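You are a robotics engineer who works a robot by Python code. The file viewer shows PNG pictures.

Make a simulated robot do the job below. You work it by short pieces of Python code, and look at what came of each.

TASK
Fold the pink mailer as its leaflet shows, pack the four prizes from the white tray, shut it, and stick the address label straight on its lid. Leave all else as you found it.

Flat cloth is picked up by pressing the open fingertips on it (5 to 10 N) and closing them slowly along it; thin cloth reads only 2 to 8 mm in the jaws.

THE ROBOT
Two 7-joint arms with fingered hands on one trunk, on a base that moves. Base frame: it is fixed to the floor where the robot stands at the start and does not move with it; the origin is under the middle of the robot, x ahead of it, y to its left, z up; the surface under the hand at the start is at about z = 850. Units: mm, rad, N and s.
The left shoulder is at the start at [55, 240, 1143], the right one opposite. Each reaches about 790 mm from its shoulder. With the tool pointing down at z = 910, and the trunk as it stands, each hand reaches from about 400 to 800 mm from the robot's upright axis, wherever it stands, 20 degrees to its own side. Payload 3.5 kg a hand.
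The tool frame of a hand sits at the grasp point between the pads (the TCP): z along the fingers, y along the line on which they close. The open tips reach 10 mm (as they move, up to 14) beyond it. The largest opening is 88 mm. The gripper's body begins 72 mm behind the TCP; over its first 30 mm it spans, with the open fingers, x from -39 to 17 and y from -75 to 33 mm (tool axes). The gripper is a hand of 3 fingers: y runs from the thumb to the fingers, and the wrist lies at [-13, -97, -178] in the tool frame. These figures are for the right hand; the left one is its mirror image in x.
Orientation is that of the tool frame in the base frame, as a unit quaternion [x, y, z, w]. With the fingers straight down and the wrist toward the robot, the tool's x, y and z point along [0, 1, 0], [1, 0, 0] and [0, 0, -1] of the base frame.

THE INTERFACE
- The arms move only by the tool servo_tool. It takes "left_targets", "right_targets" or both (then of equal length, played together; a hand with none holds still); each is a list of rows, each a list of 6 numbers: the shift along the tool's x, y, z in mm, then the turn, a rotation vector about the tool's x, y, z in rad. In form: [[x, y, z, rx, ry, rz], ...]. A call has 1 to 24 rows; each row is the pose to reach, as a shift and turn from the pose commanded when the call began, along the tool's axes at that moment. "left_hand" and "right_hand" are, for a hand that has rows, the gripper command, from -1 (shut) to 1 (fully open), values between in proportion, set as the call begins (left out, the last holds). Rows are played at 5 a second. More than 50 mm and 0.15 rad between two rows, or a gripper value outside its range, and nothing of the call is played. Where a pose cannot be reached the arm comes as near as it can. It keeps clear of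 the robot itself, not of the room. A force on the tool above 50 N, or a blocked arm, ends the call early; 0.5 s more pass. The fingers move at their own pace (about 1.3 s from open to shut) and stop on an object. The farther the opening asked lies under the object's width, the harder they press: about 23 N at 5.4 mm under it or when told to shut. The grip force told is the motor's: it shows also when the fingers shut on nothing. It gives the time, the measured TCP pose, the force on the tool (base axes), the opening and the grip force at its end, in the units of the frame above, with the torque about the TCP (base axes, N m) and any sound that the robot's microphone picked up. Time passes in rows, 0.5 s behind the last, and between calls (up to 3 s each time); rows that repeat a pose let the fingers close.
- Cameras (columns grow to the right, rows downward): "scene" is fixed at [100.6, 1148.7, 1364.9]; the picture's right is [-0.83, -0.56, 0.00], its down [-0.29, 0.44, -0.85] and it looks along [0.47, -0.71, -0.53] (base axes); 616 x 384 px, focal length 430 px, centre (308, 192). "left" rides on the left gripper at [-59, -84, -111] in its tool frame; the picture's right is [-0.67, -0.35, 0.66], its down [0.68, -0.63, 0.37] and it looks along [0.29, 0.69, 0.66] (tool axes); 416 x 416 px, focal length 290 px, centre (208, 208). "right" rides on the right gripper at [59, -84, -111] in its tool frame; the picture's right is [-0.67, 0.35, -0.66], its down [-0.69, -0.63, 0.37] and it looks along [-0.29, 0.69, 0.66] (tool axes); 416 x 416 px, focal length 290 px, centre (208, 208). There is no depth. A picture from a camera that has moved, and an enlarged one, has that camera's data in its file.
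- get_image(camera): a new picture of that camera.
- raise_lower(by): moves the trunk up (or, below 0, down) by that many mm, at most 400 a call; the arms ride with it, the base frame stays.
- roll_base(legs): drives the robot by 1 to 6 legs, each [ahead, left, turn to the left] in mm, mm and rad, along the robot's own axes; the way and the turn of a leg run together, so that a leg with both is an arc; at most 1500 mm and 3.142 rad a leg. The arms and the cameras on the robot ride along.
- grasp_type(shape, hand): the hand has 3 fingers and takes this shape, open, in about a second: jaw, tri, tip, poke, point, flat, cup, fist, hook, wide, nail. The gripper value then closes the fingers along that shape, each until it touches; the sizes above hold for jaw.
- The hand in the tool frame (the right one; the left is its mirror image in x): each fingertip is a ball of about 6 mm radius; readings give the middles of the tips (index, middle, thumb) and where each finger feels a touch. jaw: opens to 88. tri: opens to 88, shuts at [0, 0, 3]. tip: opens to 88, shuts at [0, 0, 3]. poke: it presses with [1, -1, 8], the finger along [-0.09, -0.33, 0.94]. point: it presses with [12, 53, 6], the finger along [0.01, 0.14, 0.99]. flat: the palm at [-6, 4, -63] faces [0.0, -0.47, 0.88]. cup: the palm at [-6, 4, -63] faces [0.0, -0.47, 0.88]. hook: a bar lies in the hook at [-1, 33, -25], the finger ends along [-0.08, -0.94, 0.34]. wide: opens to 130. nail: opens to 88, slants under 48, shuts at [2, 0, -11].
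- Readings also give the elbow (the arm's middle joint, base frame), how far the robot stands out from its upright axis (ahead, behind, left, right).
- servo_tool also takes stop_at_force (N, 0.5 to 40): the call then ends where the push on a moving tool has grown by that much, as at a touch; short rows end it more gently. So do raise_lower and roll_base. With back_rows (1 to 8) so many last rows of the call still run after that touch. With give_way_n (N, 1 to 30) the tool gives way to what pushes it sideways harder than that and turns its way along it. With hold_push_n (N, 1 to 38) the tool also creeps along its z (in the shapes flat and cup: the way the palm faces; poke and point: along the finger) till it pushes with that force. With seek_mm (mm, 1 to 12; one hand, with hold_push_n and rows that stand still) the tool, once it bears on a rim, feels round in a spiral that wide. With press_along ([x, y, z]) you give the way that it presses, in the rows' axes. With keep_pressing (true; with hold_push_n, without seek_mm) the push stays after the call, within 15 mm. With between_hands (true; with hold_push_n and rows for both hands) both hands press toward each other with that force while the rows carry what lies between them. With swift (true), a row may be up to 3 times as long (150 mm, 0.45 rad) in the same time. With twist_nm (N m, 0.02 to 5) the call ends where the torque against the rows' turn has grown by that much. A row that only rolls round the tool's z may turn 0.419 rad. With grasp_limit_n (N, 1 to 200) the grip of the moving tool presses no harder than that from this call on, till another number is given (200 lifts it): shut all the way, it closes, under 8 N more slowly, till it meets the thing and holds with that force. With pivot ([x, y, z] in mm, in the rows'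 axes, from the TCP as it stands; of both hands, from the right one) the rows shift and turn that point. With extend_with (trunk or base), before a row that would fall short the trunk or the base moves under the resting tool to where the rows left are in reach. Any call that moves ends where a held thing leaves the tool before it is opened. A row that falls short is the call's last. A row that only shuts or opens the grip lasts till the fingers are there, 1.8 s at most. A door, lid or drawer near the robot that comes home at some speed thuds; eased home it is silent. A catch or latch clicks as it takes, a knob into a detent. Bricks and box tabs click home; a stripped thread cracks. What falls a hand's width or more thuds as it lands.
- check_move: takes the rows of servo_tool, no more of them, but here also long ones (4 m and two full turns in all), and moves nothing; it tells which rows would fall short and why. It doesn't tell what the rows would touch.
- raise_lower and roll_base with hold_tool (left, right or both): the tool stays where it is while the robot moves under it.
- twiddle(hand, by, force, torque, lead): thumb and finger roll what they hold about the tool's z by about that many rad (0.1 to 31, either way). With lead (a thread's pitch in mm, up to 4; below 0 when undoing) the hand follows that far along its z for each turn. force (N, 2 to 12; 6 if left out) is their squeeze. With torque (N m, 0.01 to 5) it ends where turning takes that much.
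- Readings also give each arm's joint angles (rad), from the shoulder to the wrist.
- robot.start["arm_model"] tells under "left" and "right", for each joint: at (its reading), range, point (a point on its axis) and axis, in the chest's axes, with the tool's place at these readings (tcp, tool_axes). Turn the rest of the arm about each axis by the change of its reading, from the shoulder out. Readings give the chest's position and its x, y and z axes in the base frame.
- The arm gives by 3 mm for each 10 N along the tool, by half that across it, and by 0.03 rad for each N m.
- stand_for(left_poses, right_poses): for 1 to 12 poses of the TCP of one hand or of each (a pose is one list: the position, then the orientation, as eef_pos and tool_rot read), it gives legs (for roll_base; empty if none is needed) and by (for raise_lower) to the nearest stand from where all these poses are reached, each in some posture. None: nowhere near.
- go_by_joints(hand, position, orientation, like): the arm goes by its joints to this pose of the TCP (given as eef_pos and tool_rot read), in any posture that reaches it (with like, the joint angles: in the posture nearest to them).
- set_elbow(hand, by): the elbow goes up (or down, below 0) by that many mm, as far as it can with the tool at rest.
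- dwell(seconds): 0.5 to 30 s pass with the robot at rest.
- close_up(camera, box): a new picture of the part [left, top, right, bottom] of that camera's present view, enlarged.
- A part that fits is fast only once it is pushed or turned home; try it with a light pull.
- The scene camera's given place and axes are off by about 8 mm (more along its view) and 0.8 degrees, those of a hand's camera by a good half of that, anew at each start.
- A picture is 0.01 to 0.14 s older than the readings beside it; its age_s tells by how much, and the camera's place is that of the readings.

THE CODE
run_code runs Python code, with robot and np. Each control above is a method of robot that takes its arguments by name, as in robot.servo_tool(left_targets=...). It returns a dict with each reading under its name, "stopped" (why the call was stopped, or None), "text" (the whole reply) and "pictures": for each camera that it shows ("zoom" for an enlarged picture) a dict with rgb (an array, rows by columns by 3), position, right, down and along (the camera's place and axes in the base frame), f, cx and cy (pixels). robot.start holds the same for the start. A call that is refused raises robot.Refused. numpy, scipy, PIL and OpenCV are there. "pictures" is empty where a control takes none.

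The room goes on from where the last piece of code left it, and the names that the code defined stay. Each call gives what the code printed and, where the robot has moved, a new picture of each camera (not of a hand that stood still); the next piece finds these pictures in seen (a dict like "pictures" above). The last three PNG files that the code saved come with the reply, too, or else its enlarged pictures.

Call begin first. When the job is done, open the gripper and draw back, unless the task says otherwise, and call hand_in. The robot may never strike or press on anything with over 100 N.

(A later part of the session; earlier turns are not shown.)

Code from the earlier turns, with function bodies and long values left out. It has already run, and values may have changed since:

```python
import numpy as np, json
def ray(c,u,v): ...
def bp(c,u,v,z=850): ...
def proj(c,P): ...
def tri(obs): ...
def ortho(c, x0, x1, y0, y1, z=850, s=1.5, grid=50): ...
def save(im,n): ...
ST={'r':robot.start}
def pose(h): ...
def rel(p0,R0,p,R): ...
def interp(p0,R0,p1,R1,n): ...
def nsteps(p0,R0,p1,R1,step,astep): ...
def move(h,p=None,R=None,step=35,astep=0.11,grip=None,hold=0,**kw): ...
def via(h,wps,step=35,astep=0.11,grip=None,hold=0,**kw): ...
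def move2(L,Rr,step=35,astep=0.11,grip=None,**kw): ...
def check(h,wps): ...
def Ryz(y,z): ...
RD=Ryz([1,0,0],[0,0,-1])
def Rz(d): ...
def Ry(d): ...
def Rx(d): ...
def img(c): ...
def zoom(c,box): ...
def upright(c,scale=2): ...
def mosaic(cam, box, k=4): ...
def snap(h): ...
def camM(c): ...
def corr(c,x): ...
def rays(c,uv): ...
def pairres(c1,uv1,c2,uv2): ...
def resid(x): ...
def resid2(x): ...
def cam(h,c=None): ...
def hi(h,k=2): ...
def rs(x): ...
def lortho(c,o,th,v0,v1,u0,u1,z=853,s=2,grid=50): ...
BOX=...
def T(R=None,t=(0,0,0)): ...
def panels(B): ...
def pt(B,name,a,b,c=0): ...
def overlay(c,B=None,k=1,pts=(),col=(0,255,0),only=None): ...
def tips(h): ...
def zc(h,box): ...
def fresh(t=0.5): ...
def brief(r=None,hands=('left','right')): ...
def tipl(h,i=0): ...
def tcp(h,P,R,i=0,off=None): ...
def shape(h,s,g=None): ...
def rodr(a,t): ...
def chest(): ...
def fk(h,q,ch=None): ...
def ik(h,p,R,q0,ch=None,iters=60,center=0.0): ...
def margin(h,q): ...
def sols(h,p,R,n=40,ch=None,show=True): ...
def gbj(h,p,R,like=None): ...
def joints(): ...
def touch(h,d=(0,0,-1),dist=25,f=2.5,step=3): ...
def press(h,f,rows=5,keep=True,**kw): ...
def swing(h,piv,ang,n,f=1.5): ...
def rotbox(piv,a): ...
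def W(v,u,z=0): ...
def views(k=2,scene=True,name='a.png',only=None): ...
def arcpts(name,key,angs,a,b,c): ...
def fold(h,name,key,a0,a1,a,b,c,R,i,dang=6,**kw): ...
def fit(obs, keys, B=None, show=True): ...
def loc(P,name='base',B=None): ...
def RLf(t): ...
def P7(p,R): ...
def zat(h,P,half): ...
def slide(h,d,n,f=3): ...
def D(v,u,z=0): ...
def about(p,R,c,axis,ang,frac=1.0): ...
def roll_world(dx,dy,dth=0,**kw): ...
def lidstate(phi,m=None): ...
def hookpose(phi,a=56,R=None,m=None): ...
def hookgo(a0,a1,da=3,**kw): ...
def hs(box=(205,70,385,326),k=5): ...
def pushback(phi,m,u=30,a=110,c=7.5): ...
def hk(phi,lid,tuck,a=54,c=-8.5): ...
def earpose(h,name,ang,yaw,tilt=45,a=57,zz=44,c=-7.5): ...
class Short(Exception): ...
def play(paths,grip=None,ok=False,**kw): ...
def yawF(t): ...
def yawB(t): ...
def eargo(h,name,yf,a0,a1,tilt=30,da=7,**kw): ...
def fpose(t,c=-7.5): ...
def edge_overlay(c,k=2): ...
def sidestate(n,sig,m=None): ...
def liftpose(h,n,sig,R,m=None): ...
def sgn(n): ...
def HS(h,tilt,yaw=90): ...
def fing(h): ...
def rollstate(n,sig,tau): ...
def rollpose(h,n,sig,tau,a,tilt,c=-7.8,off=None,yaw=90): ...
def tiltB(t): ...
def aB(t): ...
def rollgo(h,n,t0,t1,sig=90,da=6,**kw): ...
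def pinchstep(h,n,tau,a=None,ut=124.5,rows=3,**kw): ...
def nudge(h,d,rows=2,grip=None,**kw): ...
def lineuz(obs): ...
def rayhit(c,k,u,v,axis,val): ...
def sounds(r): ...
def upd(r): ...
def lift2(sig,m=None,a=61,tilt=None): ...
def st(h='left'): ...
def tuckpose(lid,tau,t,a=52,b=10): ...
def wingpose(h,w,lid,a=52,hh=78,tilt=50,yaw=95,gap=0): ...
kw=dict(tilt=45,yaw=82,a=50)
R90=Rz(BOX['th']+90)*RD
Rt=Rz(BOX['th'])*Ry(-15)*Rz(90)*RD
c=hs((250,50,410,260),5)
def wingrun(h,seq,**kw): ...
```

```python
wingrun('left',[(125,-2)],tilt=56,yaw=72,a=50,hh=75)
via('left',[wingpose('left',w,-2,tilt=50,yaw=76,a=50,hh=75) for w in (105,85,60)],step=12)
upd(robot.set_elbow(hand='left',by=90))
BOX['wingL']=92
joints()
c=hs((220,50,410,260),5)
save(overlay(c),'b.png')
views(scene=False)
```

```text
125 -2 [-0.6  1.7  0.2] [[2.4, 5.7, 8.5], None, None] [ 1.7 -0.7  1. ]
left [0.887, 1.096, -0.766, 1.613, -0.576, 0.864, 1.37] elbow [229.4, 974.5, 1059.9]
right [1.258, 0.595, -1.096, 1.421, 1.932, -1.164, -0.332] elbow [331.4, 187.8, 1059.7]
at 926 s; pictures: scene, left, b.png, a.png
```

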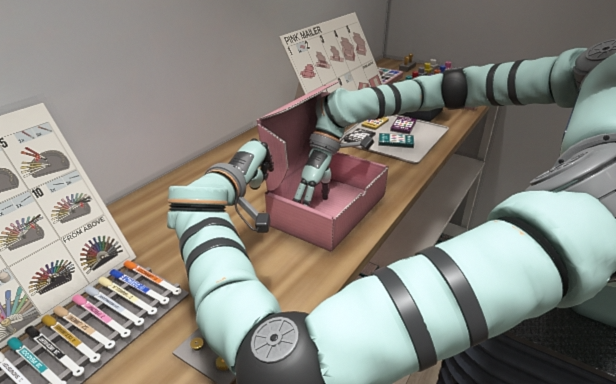

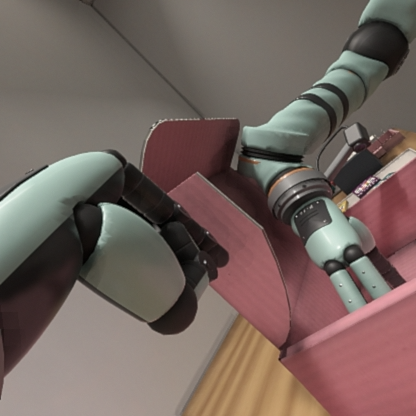

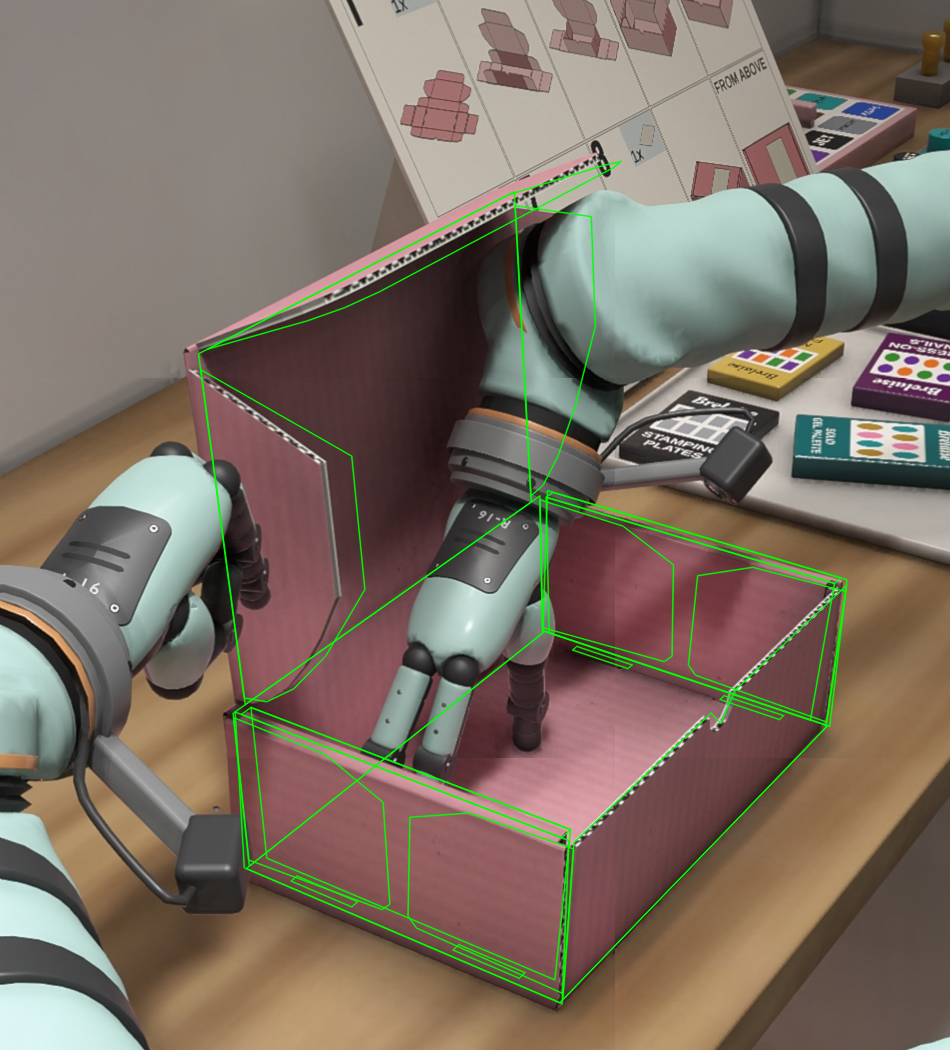

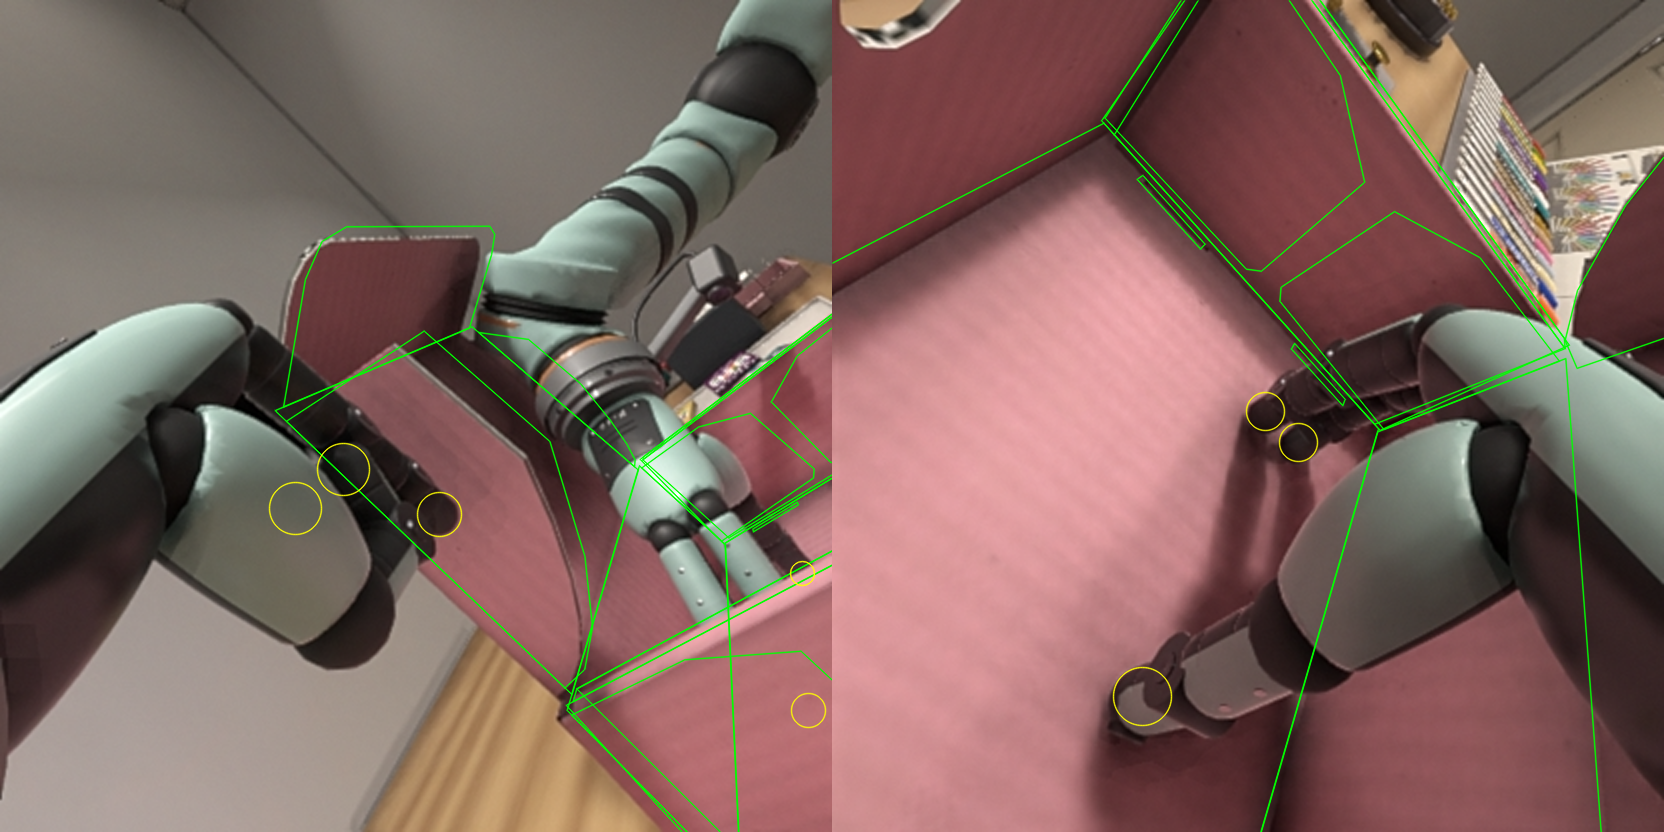

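```python
cl=cam('left')
obs=[(c,1,'wingL',(63,-115),(325,461)),(c,1,'wingL',(63,-63),(340,596)),(c,1,'lid',(144,105),(192,349)),(c,1,'wingL',(0,-138),(196,371)),
(cl,2,'wingL',(63,-115),(398,345)),(cl,2,'wingL',(63,-63),(528,455)),(c,1,'base',(-74,114.5),(560,1005)),(c,1,'front',(73,-112.5),(571,847)),(c,1,'front',(73,112.5),(840,590)),(c,1,'lid',(0,105),(240,703))]
B=fit(obs,['x','y','th','lid','wingL'])
for hh,a in [(115,63),(63,63)]:
    print(loc(pt(B,'wingL',a,-hh),B=B))
print(loc(tri([(c,1,(325,461)),(cl,2,(398,345))])[0]) if False else '')
```

```text
{'x': np.float64(467.9), 'y': np.float64(498.3), 'th': np.float64(-1.0), 'lid': np.float64(-3.1), 'wingL': np.float64(82.6)} res [-0.3  0.6  0.2  0.6 -0.9  1.4 -1.5 -0.8  0.4 -0.6  1.1  0.5 -1.3 -0.5 -0.2 -1.4  2.1 -1.6  1.   0.8]
[ 28.  113.1 192.9]
[ 22.4 113.1 141.2]
at 926 s; pictures: none, as the robot has not moved
```

```python
BOX.update(B)
via('left',[wingpose('left',w,-3,tilt=55,yaw=70,a=48,hh=75) for w in (80,100,115)],step=10)
wingrun('left',[(126,-3),(136,-3)],tilt=57,yaw=66,a=48,hh=75)
v1=overlay(cam('left'),k=2)
via('left',[wingpose('left',w,-3,tilt=52,yaw=72,a=50,hh=75) for w in (115,95,70)],step=12)
BOX['wingL']=92
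c=hs((220,50,410,260),5)
save(overlay(c),'b.png')
save(np.hstack([v1,overlay(cam('left'),k=2)]),'a.png')
```

```text
126 -3 [-0.2  0.5  1. ] [[-4.2, 1.1, 9.7], None, None] [-0.1 -0.3 -0.7]
136 -3 [-1.   0.9 -0.5] [[3.6, 1.7, 8.0], None, None] [0.4 1.7 0.4]
at 932 s; pictures: scene, left, b.png, a.png
```

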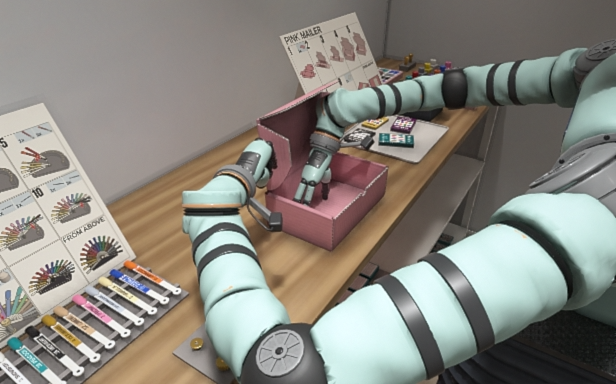

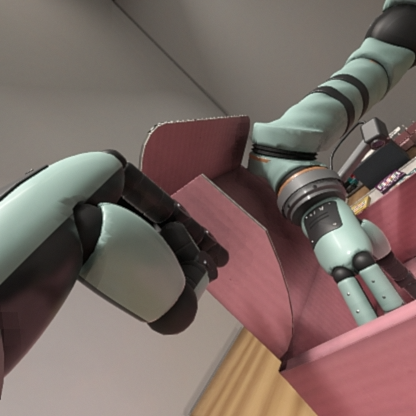

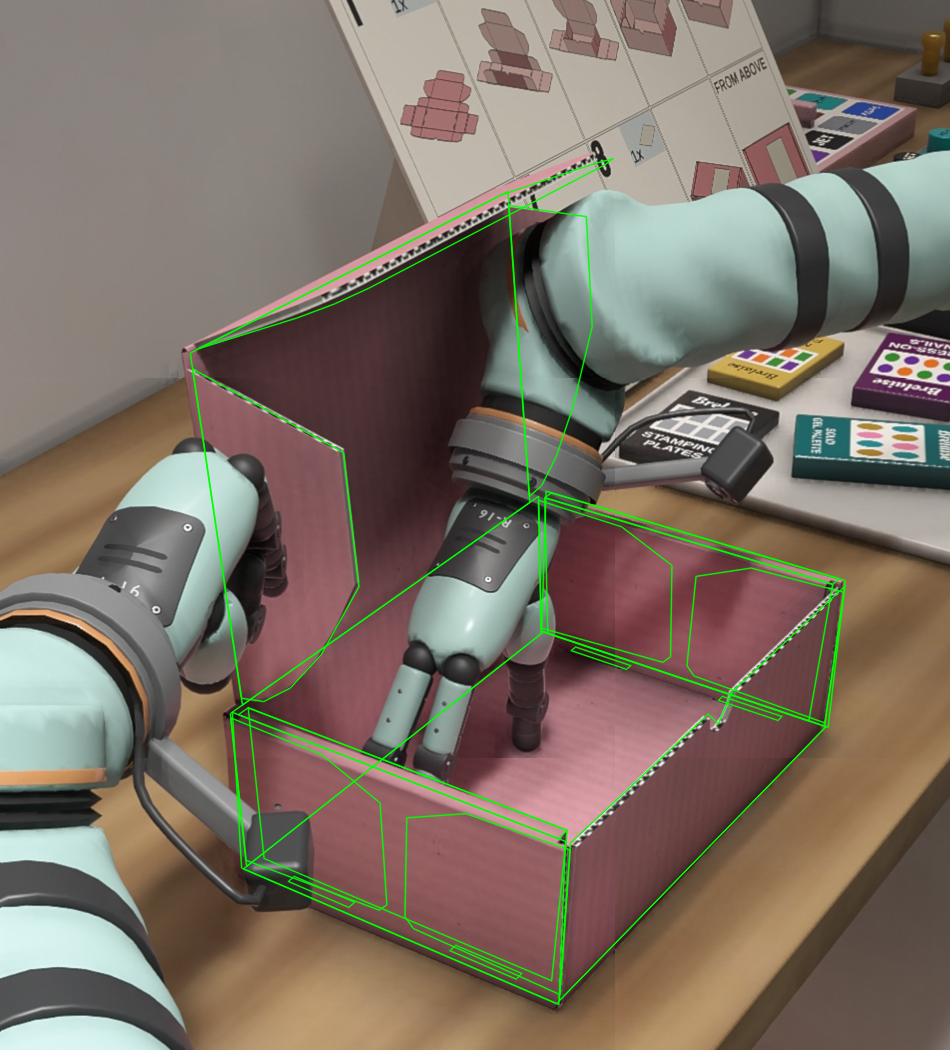

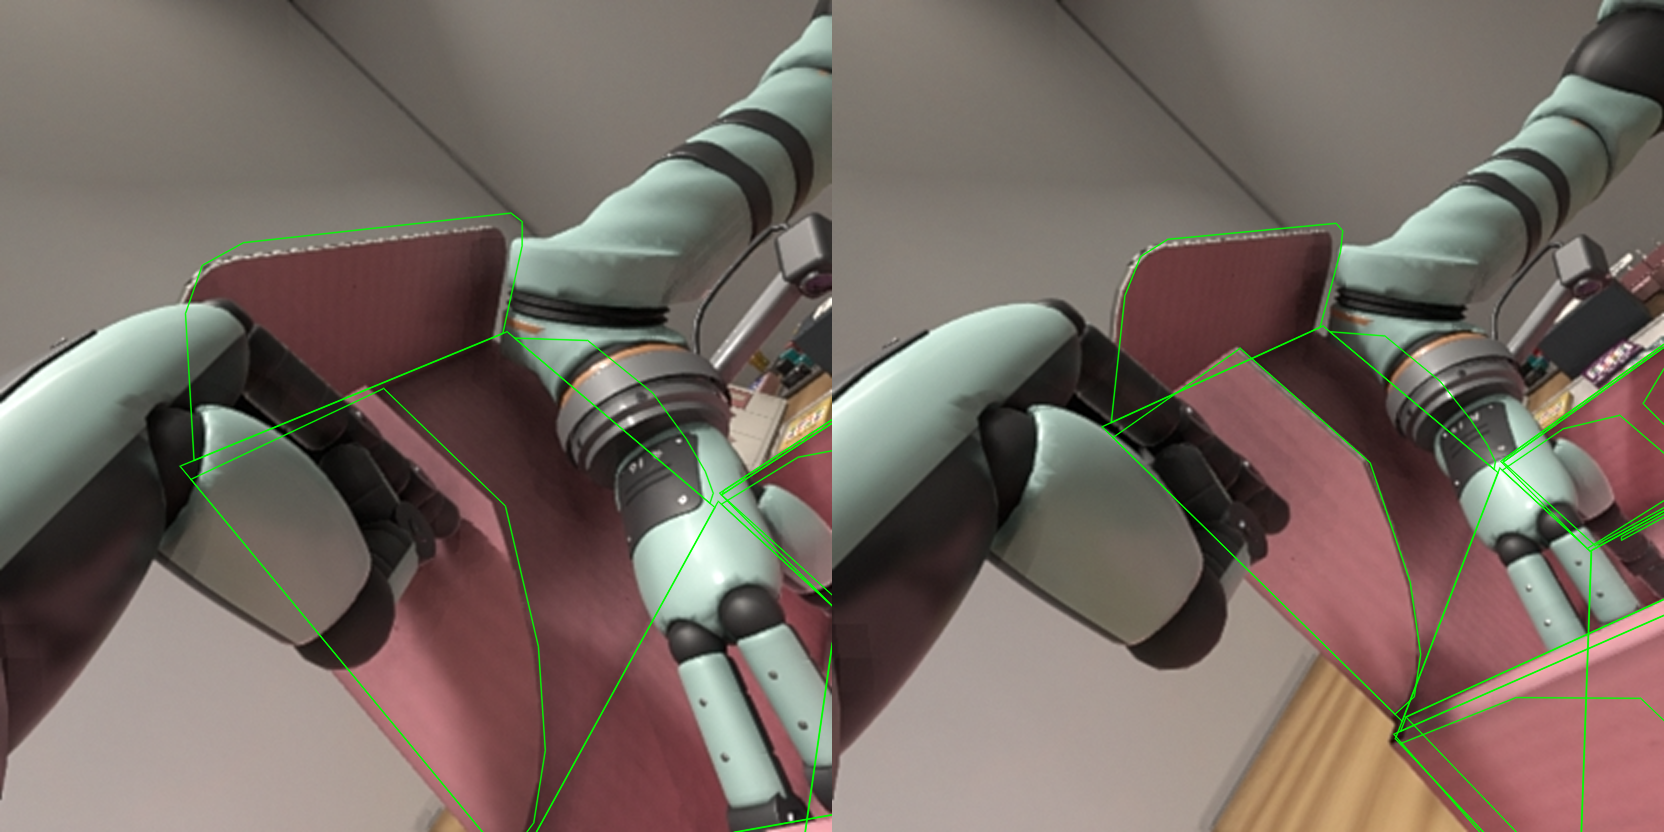

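```python
p,R=pose('left')
via('left',[(p+[-30,40,10],R),(np.array([400,700,1040.]),Rz(-75)*Ry(-10)*RD)])
p,R=pose('right')
via('right',[(p+[0,0,6],R),(W(15,20,16),Rt),(W(-28,20,22),Rt),(W(-28,20,110),Rt)],step=15,astep=0.06)
via('right',[(W(-60,-120,170),Rz(80)*Ry(-20)*RD)])
shape('left','jaw',64/44-1)
shape('right','poke')
roll_world(0,-130,0)
brief();joints()
Rm=Rz(BOX['th']-90)*RD
sols('left',W(25,-45,10),Rm)
p,R=wingpose('right',0,-3,gap=12,tilt=45,yaw=82,a=50)
sols('right',p,R)
views(scene=True)
```

```text
roll None [-17.4, 377.6, -0.003]
t=947.5 stopped=None
 left: p=[401.4, 570.1, 1039.3] y=[0.25, -0.95, 0.18] z=[0.04, -0.17, -0.98] F=[0.27, 0.02, 0.02] gap=65.2 gf=0.1 touch=None
 right: p=[408.3, 249.8, 1018.7] y=[0.16, 0.93, 0.34] z=[0.06, 0.33, -0.94] F=[-0.08, 0.05, 0.44] gap=0.1 gf=0.0 touch=None
left [1.342, 1.628, -1.087, 2.135, -1.138, 0.93, 2.204] elbow [162.3, 889.5, 1211.8]
right [0.967, 1.319, -0.686, 2.114, 2.276, -0.941, -0.349] elbow [204.9, -120.5, 1121.3]
   [1.09, 0.74, -0.91, 1.51, -1.91, 1.36, 1.95] margin 0.96 elbow [ 301.4  750.6 1034.6]
   [0.98, 0.63, -0.69, 1.5, 1.92, -1.56, -0.35] margin 0.94 elbow [290.4 734.3 998.9]
   [1.73, 0.84, -1.91, 1.52, -0.79, 0.68, 1.77] margin 0.66 elbow [ 337.5  726.9 1189.8]
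   [2.06, 0.6, -2.51, 1.5, -2.48, -0.65, -1.83] margin 0.06 elbow [ 344.7  642.5 1258.2]
   [1.18, 0.81, -0.94, 1.28, -0.75, 0.91, 1.47] margin 1.21 elbow [ 308.6   -6.5 1064.6]
   [1.4, 0.9, -1.36, 1.29, -0.2, 0.85, 1.16] margin 1.21 elbow [ 319.5  -10.1 1121.5]
   [0.98, 0.55, -0.39, 1.27, -1.48, 1.23, 1.68] margin 0.95 elbow [294.9  37.4 991.3]
   [0.93, 0.22, 0.09, 1.27, 2.01, -1.65, -0.56] margin 0.62 elbow [287.5 113.6 953.4]
   [1.73, 0.88, -1.95, 1.29, -2.19, -0.98, -1.91] margin 0.62 elbow [ 333.6   17.4 1191.9]
   [1.93, -0.19, 2.35, 1.28, 0.56, -2.6, -1.0] margin 0.21 elbow [ 327.9  285.3 1161.3]
   [1.93, -0.19, 2.35, 1.28, 1.56, 2.61, 0.0] margin 0.21 elbow [ 328.   285.2 1161.1]
at 948 s; pictures: scene, right, left, a.png, b.png
```

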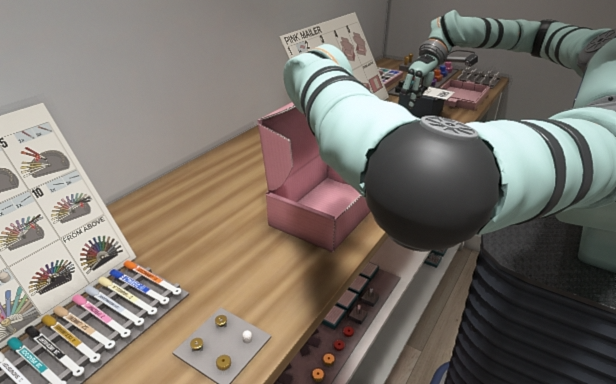

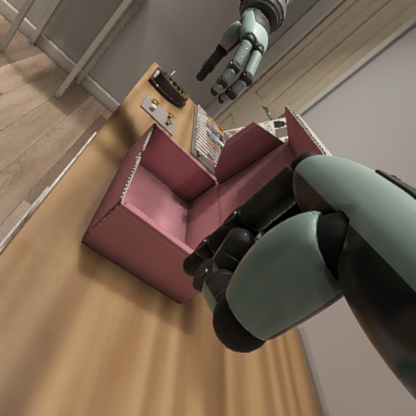

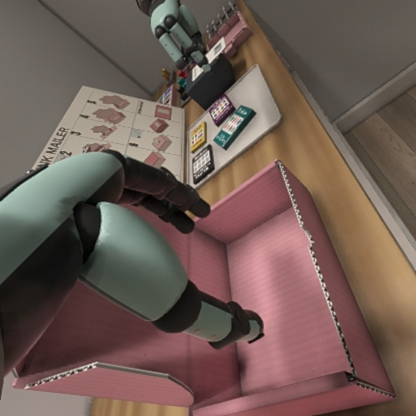

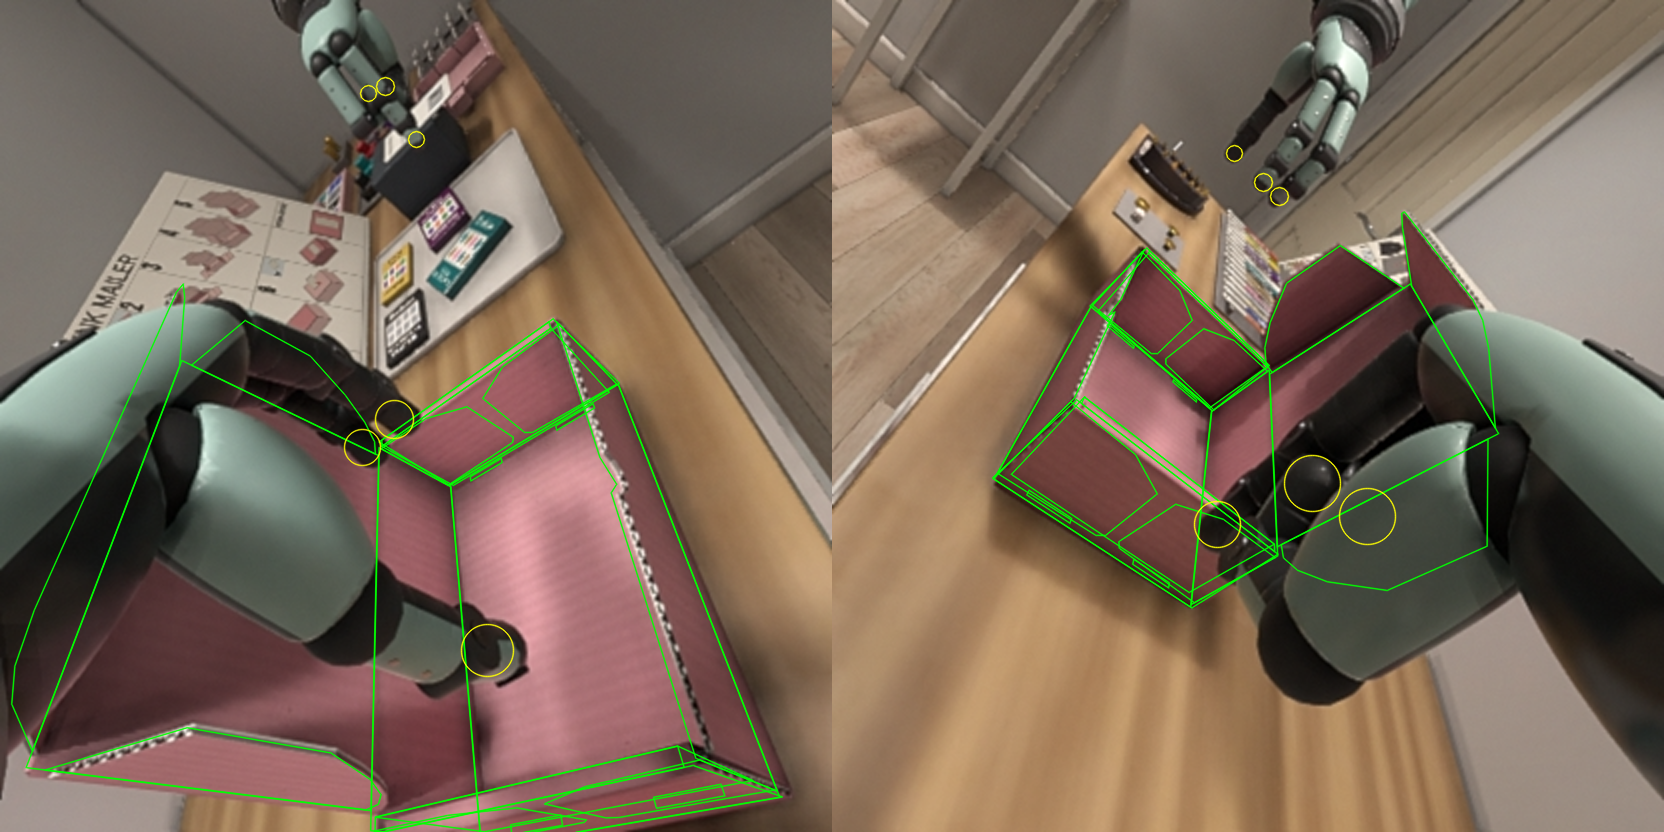

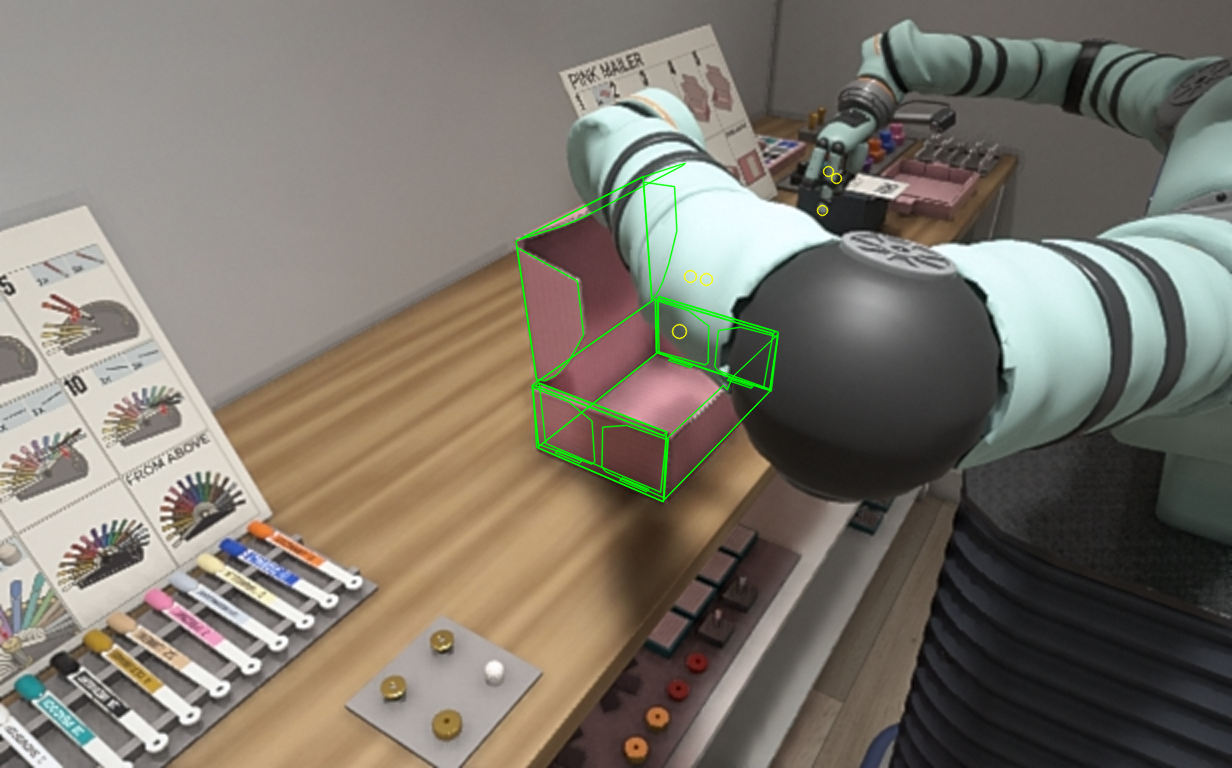

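```python
Rm=Rz(BOX['th']-90)*RD
Rmt=Rz(BOX['th'])*Ry(-15)*Rz(-90)*RD
via('left',[(W(-40,-45,170),Rmt),(W(-28,-45,110),Rmt)],grip=60/44-1)
via('left',[(W(-28,-45,24),Rmt),(W(-18,-45,18),Rmt)],step=20,stop_at_force=4)
joints()
e=ST['r']['left_elbow'][2]
upd(robot.set_elbow(hand='left',by=float(965-e)))
brief();joints()
views(scene=True)
```

```text
left [1.344, 1.035, -1.398, 1.967, -1.922, 0.737, 2.496] elbow [292.0, 802.5, 1124.0]
right [0.965, 1.319, -0.686, 2.114, 2.274, -0.939, -0.349] elbow [207.2, -119.2, 1120.1]
t=954.8 stopped=None
 left: p=[445.7, 451.9, 871.4] y=[-0.02, -1.0, -0.0] z=[0.26, -0.0, -0.97] F=[-0.4, 0.4, -0.8] gap=60.7 gf=0.0 touch=None
 right: p=[407.3, 249.1, 1017.9] y=[0.16, 0.93, 0.34] z=[0.06, 0.33, -0.94] F=[-0.5, -0.3, 0.2] gap=0.1 gf=0.0 touch=None
left [0.782, 0.709, -0.625, 1.948, -2.396, 1.466, 2.051] elbow [243.2, 768.8, 972.6]
right [0.967, 1.321, -0.686, 2.115, 2.276, -0.941, -0.349] elbow [207.2, -119.2, 1120.1]
at 955 s; pictures: scene, left, a.png, b.png
```

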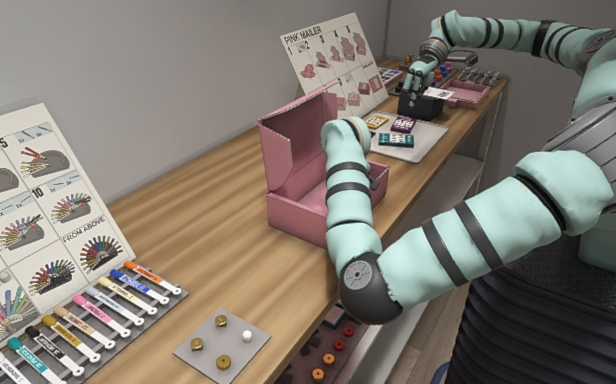

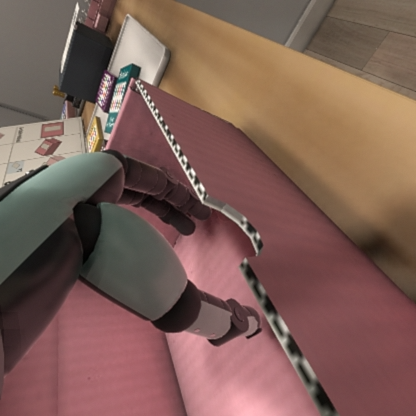

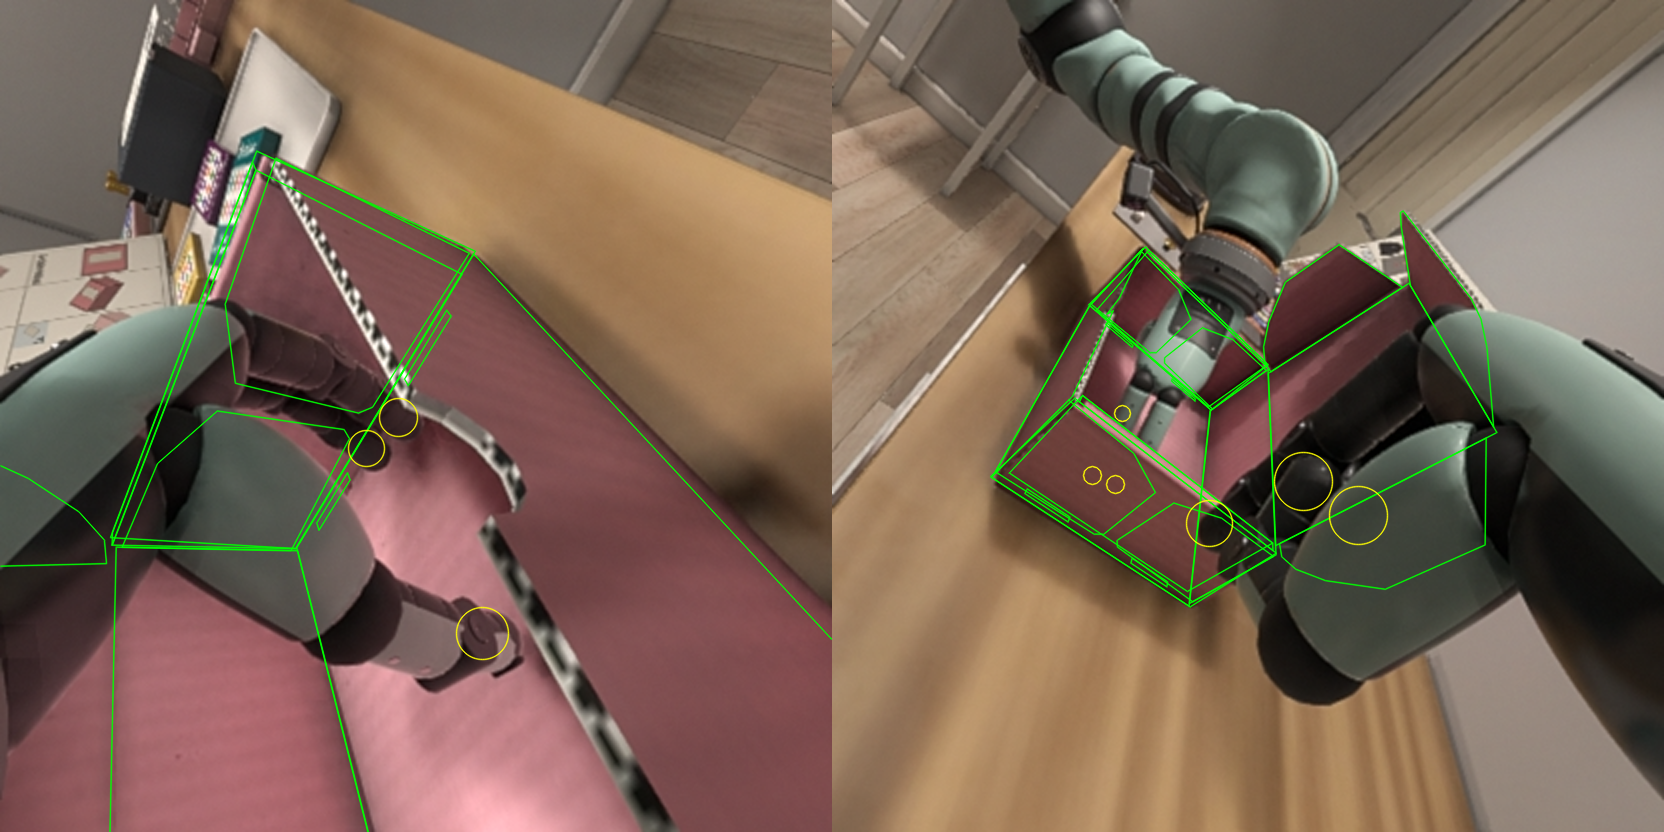

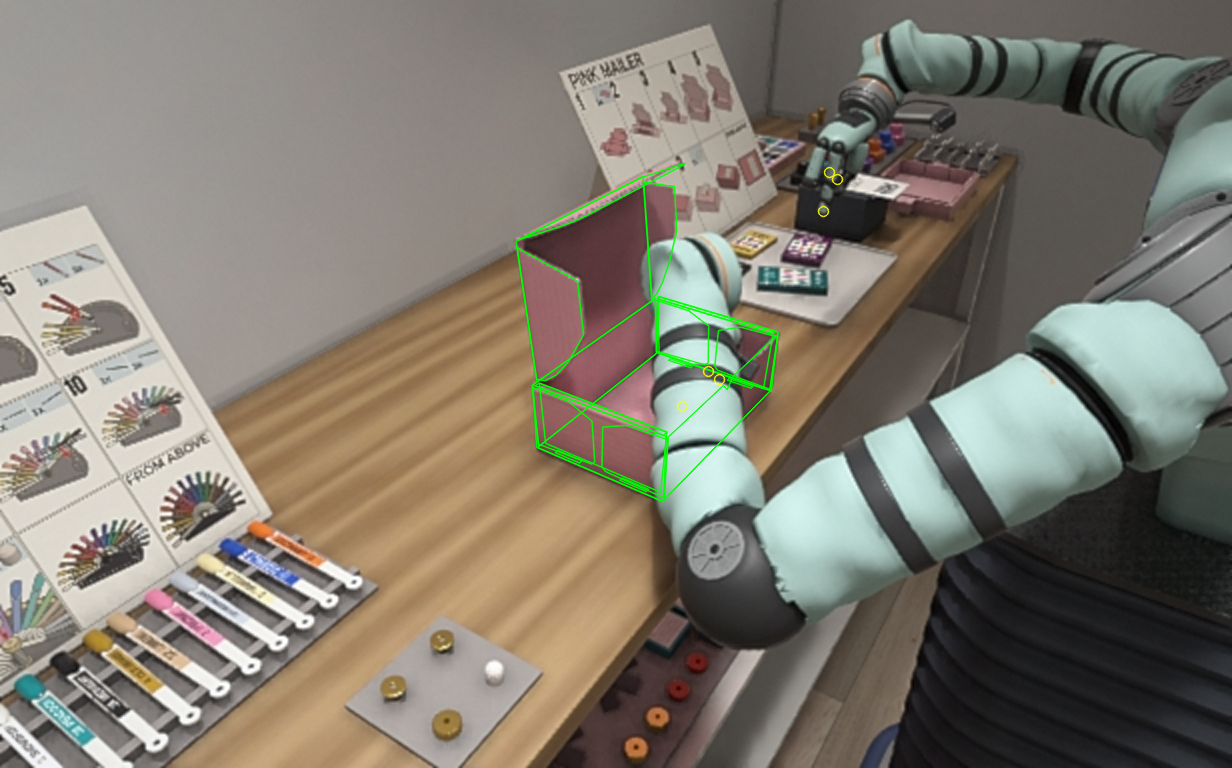

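```python
via('left',[(W(18,-47,16),Rmt),(W(20,-47,15),Rz(BOX['th'])*Ry(-4)*Rz(-90)*RD)],step=10,astep=0.05,stop_at_force=4,ok=True)
brief();joints()
c=hs((220,50,410,260),5)
save(overlay(c),'b.png')
views(scene=False)
```

```text
t=957.7 stopped=None
 left: p=[488.8, 452.4, 865.3] y=[-0.02, -1.0, -0.0] z=[0.07, -0.0, -1.0] F=[-0.4, -0.1, 0.2] gap=60.7 gf=0.2 touch=None
 right: p=[407.5, 249.2, 1017.7] y=[0.16, 0.93, 0.34] z=[0.06, 0.33, -0.94] F=[0.6, -0.6, -0.7] gap=0.1 gf=0.0 touch=None
left [0.941, 0.639, -0.654, 1.602, -2.217, 1.557, 1.902] elbow [280.5, 739.5, 993.3]
right [0.967, 1.321, -0.686, 2.115, 2.276, -0.939, -0.349] elbow [207.2, -119.2, 1120.1]
at 958 s; pictures: scene, left, b.png, a.png
```

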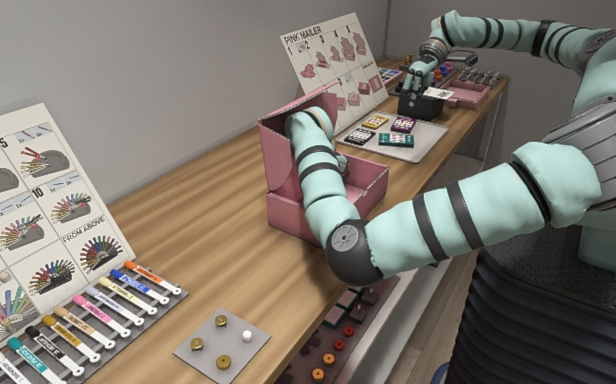

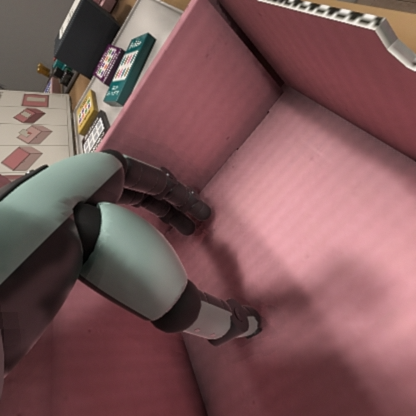

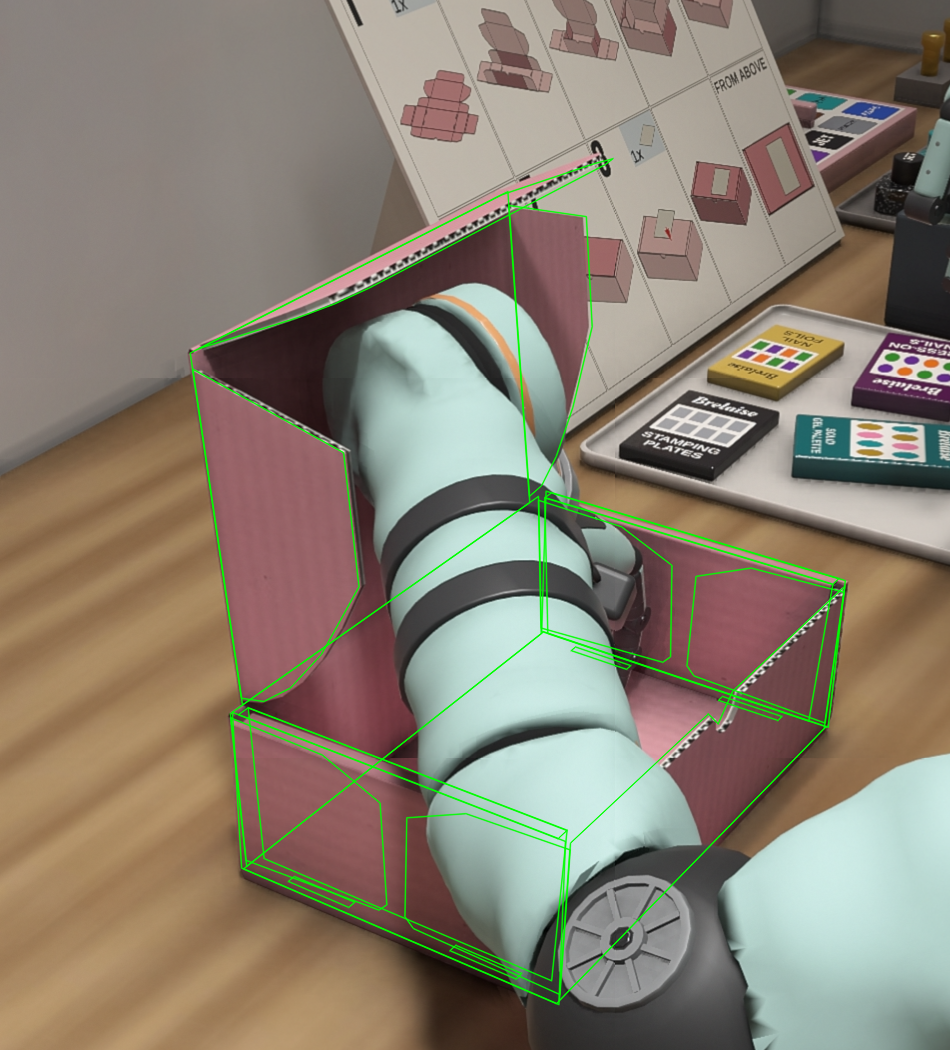

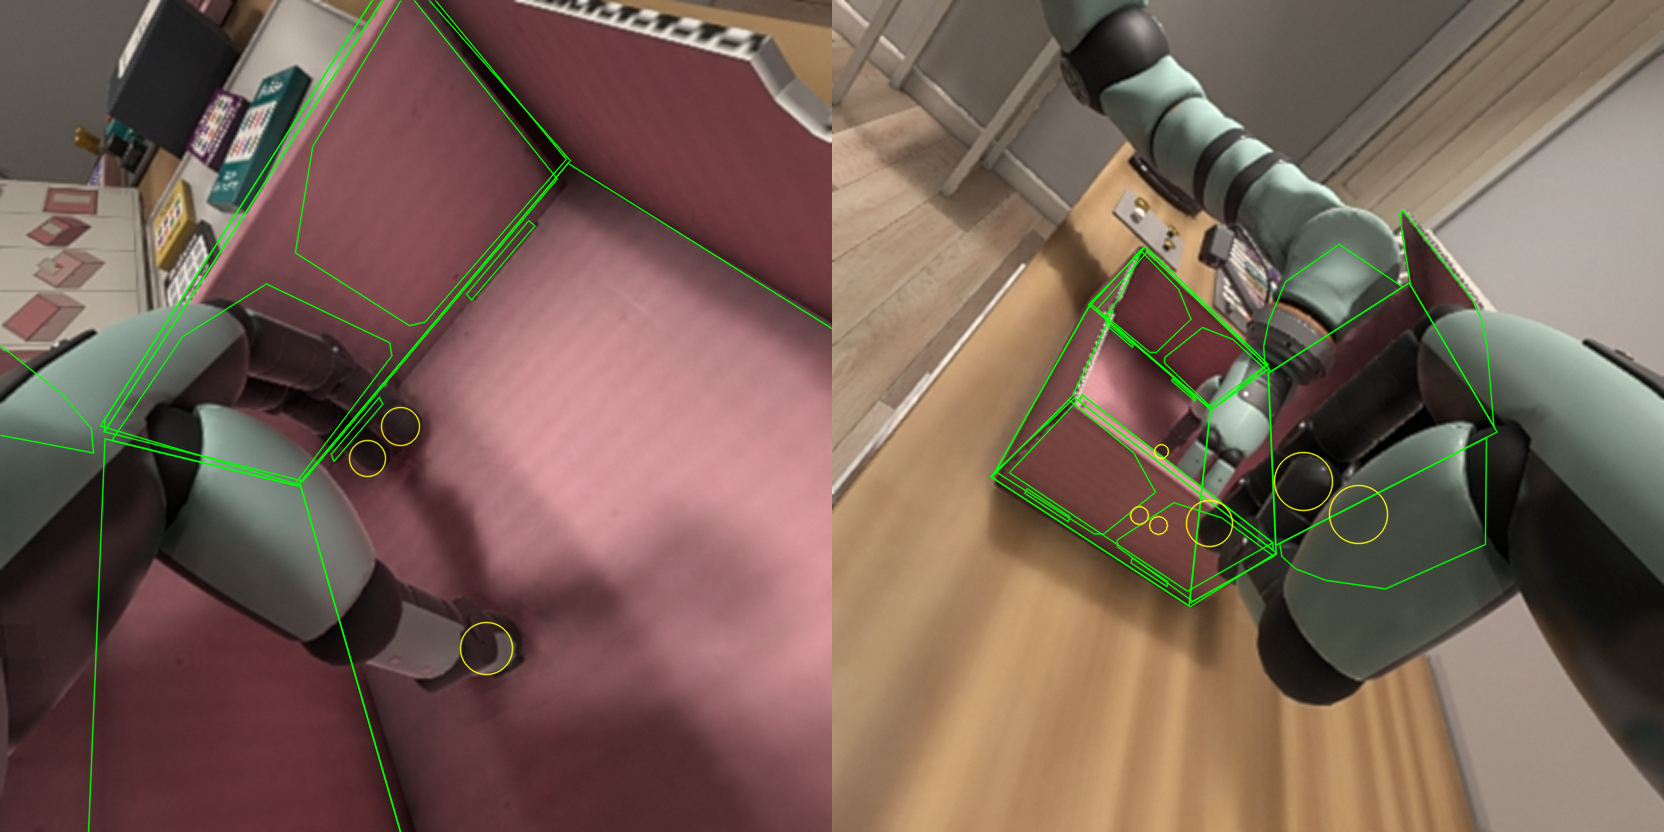

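```python
via('left',[(W(27,-48,15),Rz(BOX['th'])*Ry(-2)*Rz(-90)*RD)],step=5,astep=0.03,stop_at_force=4,ok=True)
touch('left'); press('left',18)
kw=dict(tilt=45,yaw=82,a=50)
p,R=wingpose('right',0,-3,gap=16,**kw)
wps=[(p+[-100,-80,40],R),(p+[-10,-55,10],R),(p+[0,-30,0],R),(p,R)]
print(check('right',wps+[wingpose('right',50,-3,**kw),wingpose('right',100,-3,tilt=55,yaw=72,a=50),wingpose('right',136,-3,tilt=57,yaw=66,a=48)]))
via('right',wps[:2])
via('right',wps[2:],step=15,stop_at_force=3)
brief();joints()
c=hs((220,50,410,260),5)
save(overlay(c),'b.png')
views(scene=False)
```

```text
touch left [486.8 412.7 859.1] [0.2, 0.2, 0.2] None
every row is in reach
right fingertips at the last pose, as now bent (base frame): [[512.0, 419.0, 1003.0], [506.0, 382.0, 1023.0], [495.0, 391.0, 1020.0]]
t=967.2 stopped=None
 left: p=[493.9, 447.6, 863.9] y=[-0.02, -1.0, 0.0] z=[0.04, -0.0, -1.0] F=[0.0, 1.8, 19.2] gap=48.7 gf=0.4 touch=[[-7.7, 30.5, 9.6], [8.8, 57.2, -31.7], [-2.9, -32.4, 9.9]]
 right: p=[580.6, 335.3, 997.3] y=[0.11, 0.7, 0.71] z=[0.11, 0.7, -0.71] F=[-0.7, -0.8, 0.4] gap=0.1 gf=0.1 touch=None
 left_still pressing with: 18
left [0.969, 0.614, -0.667, 1.532, -2.192, 1.567, 1.876] elbow [286.1, 731.1, 994.6]
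right [1.025, 0.607, -0.504, 1.237, 2.447, -1.154, -0.871] elbow [299.7, 30.1, 1009.5]
at 967 s; pictures: scene, right, left, b.png, a.png
```

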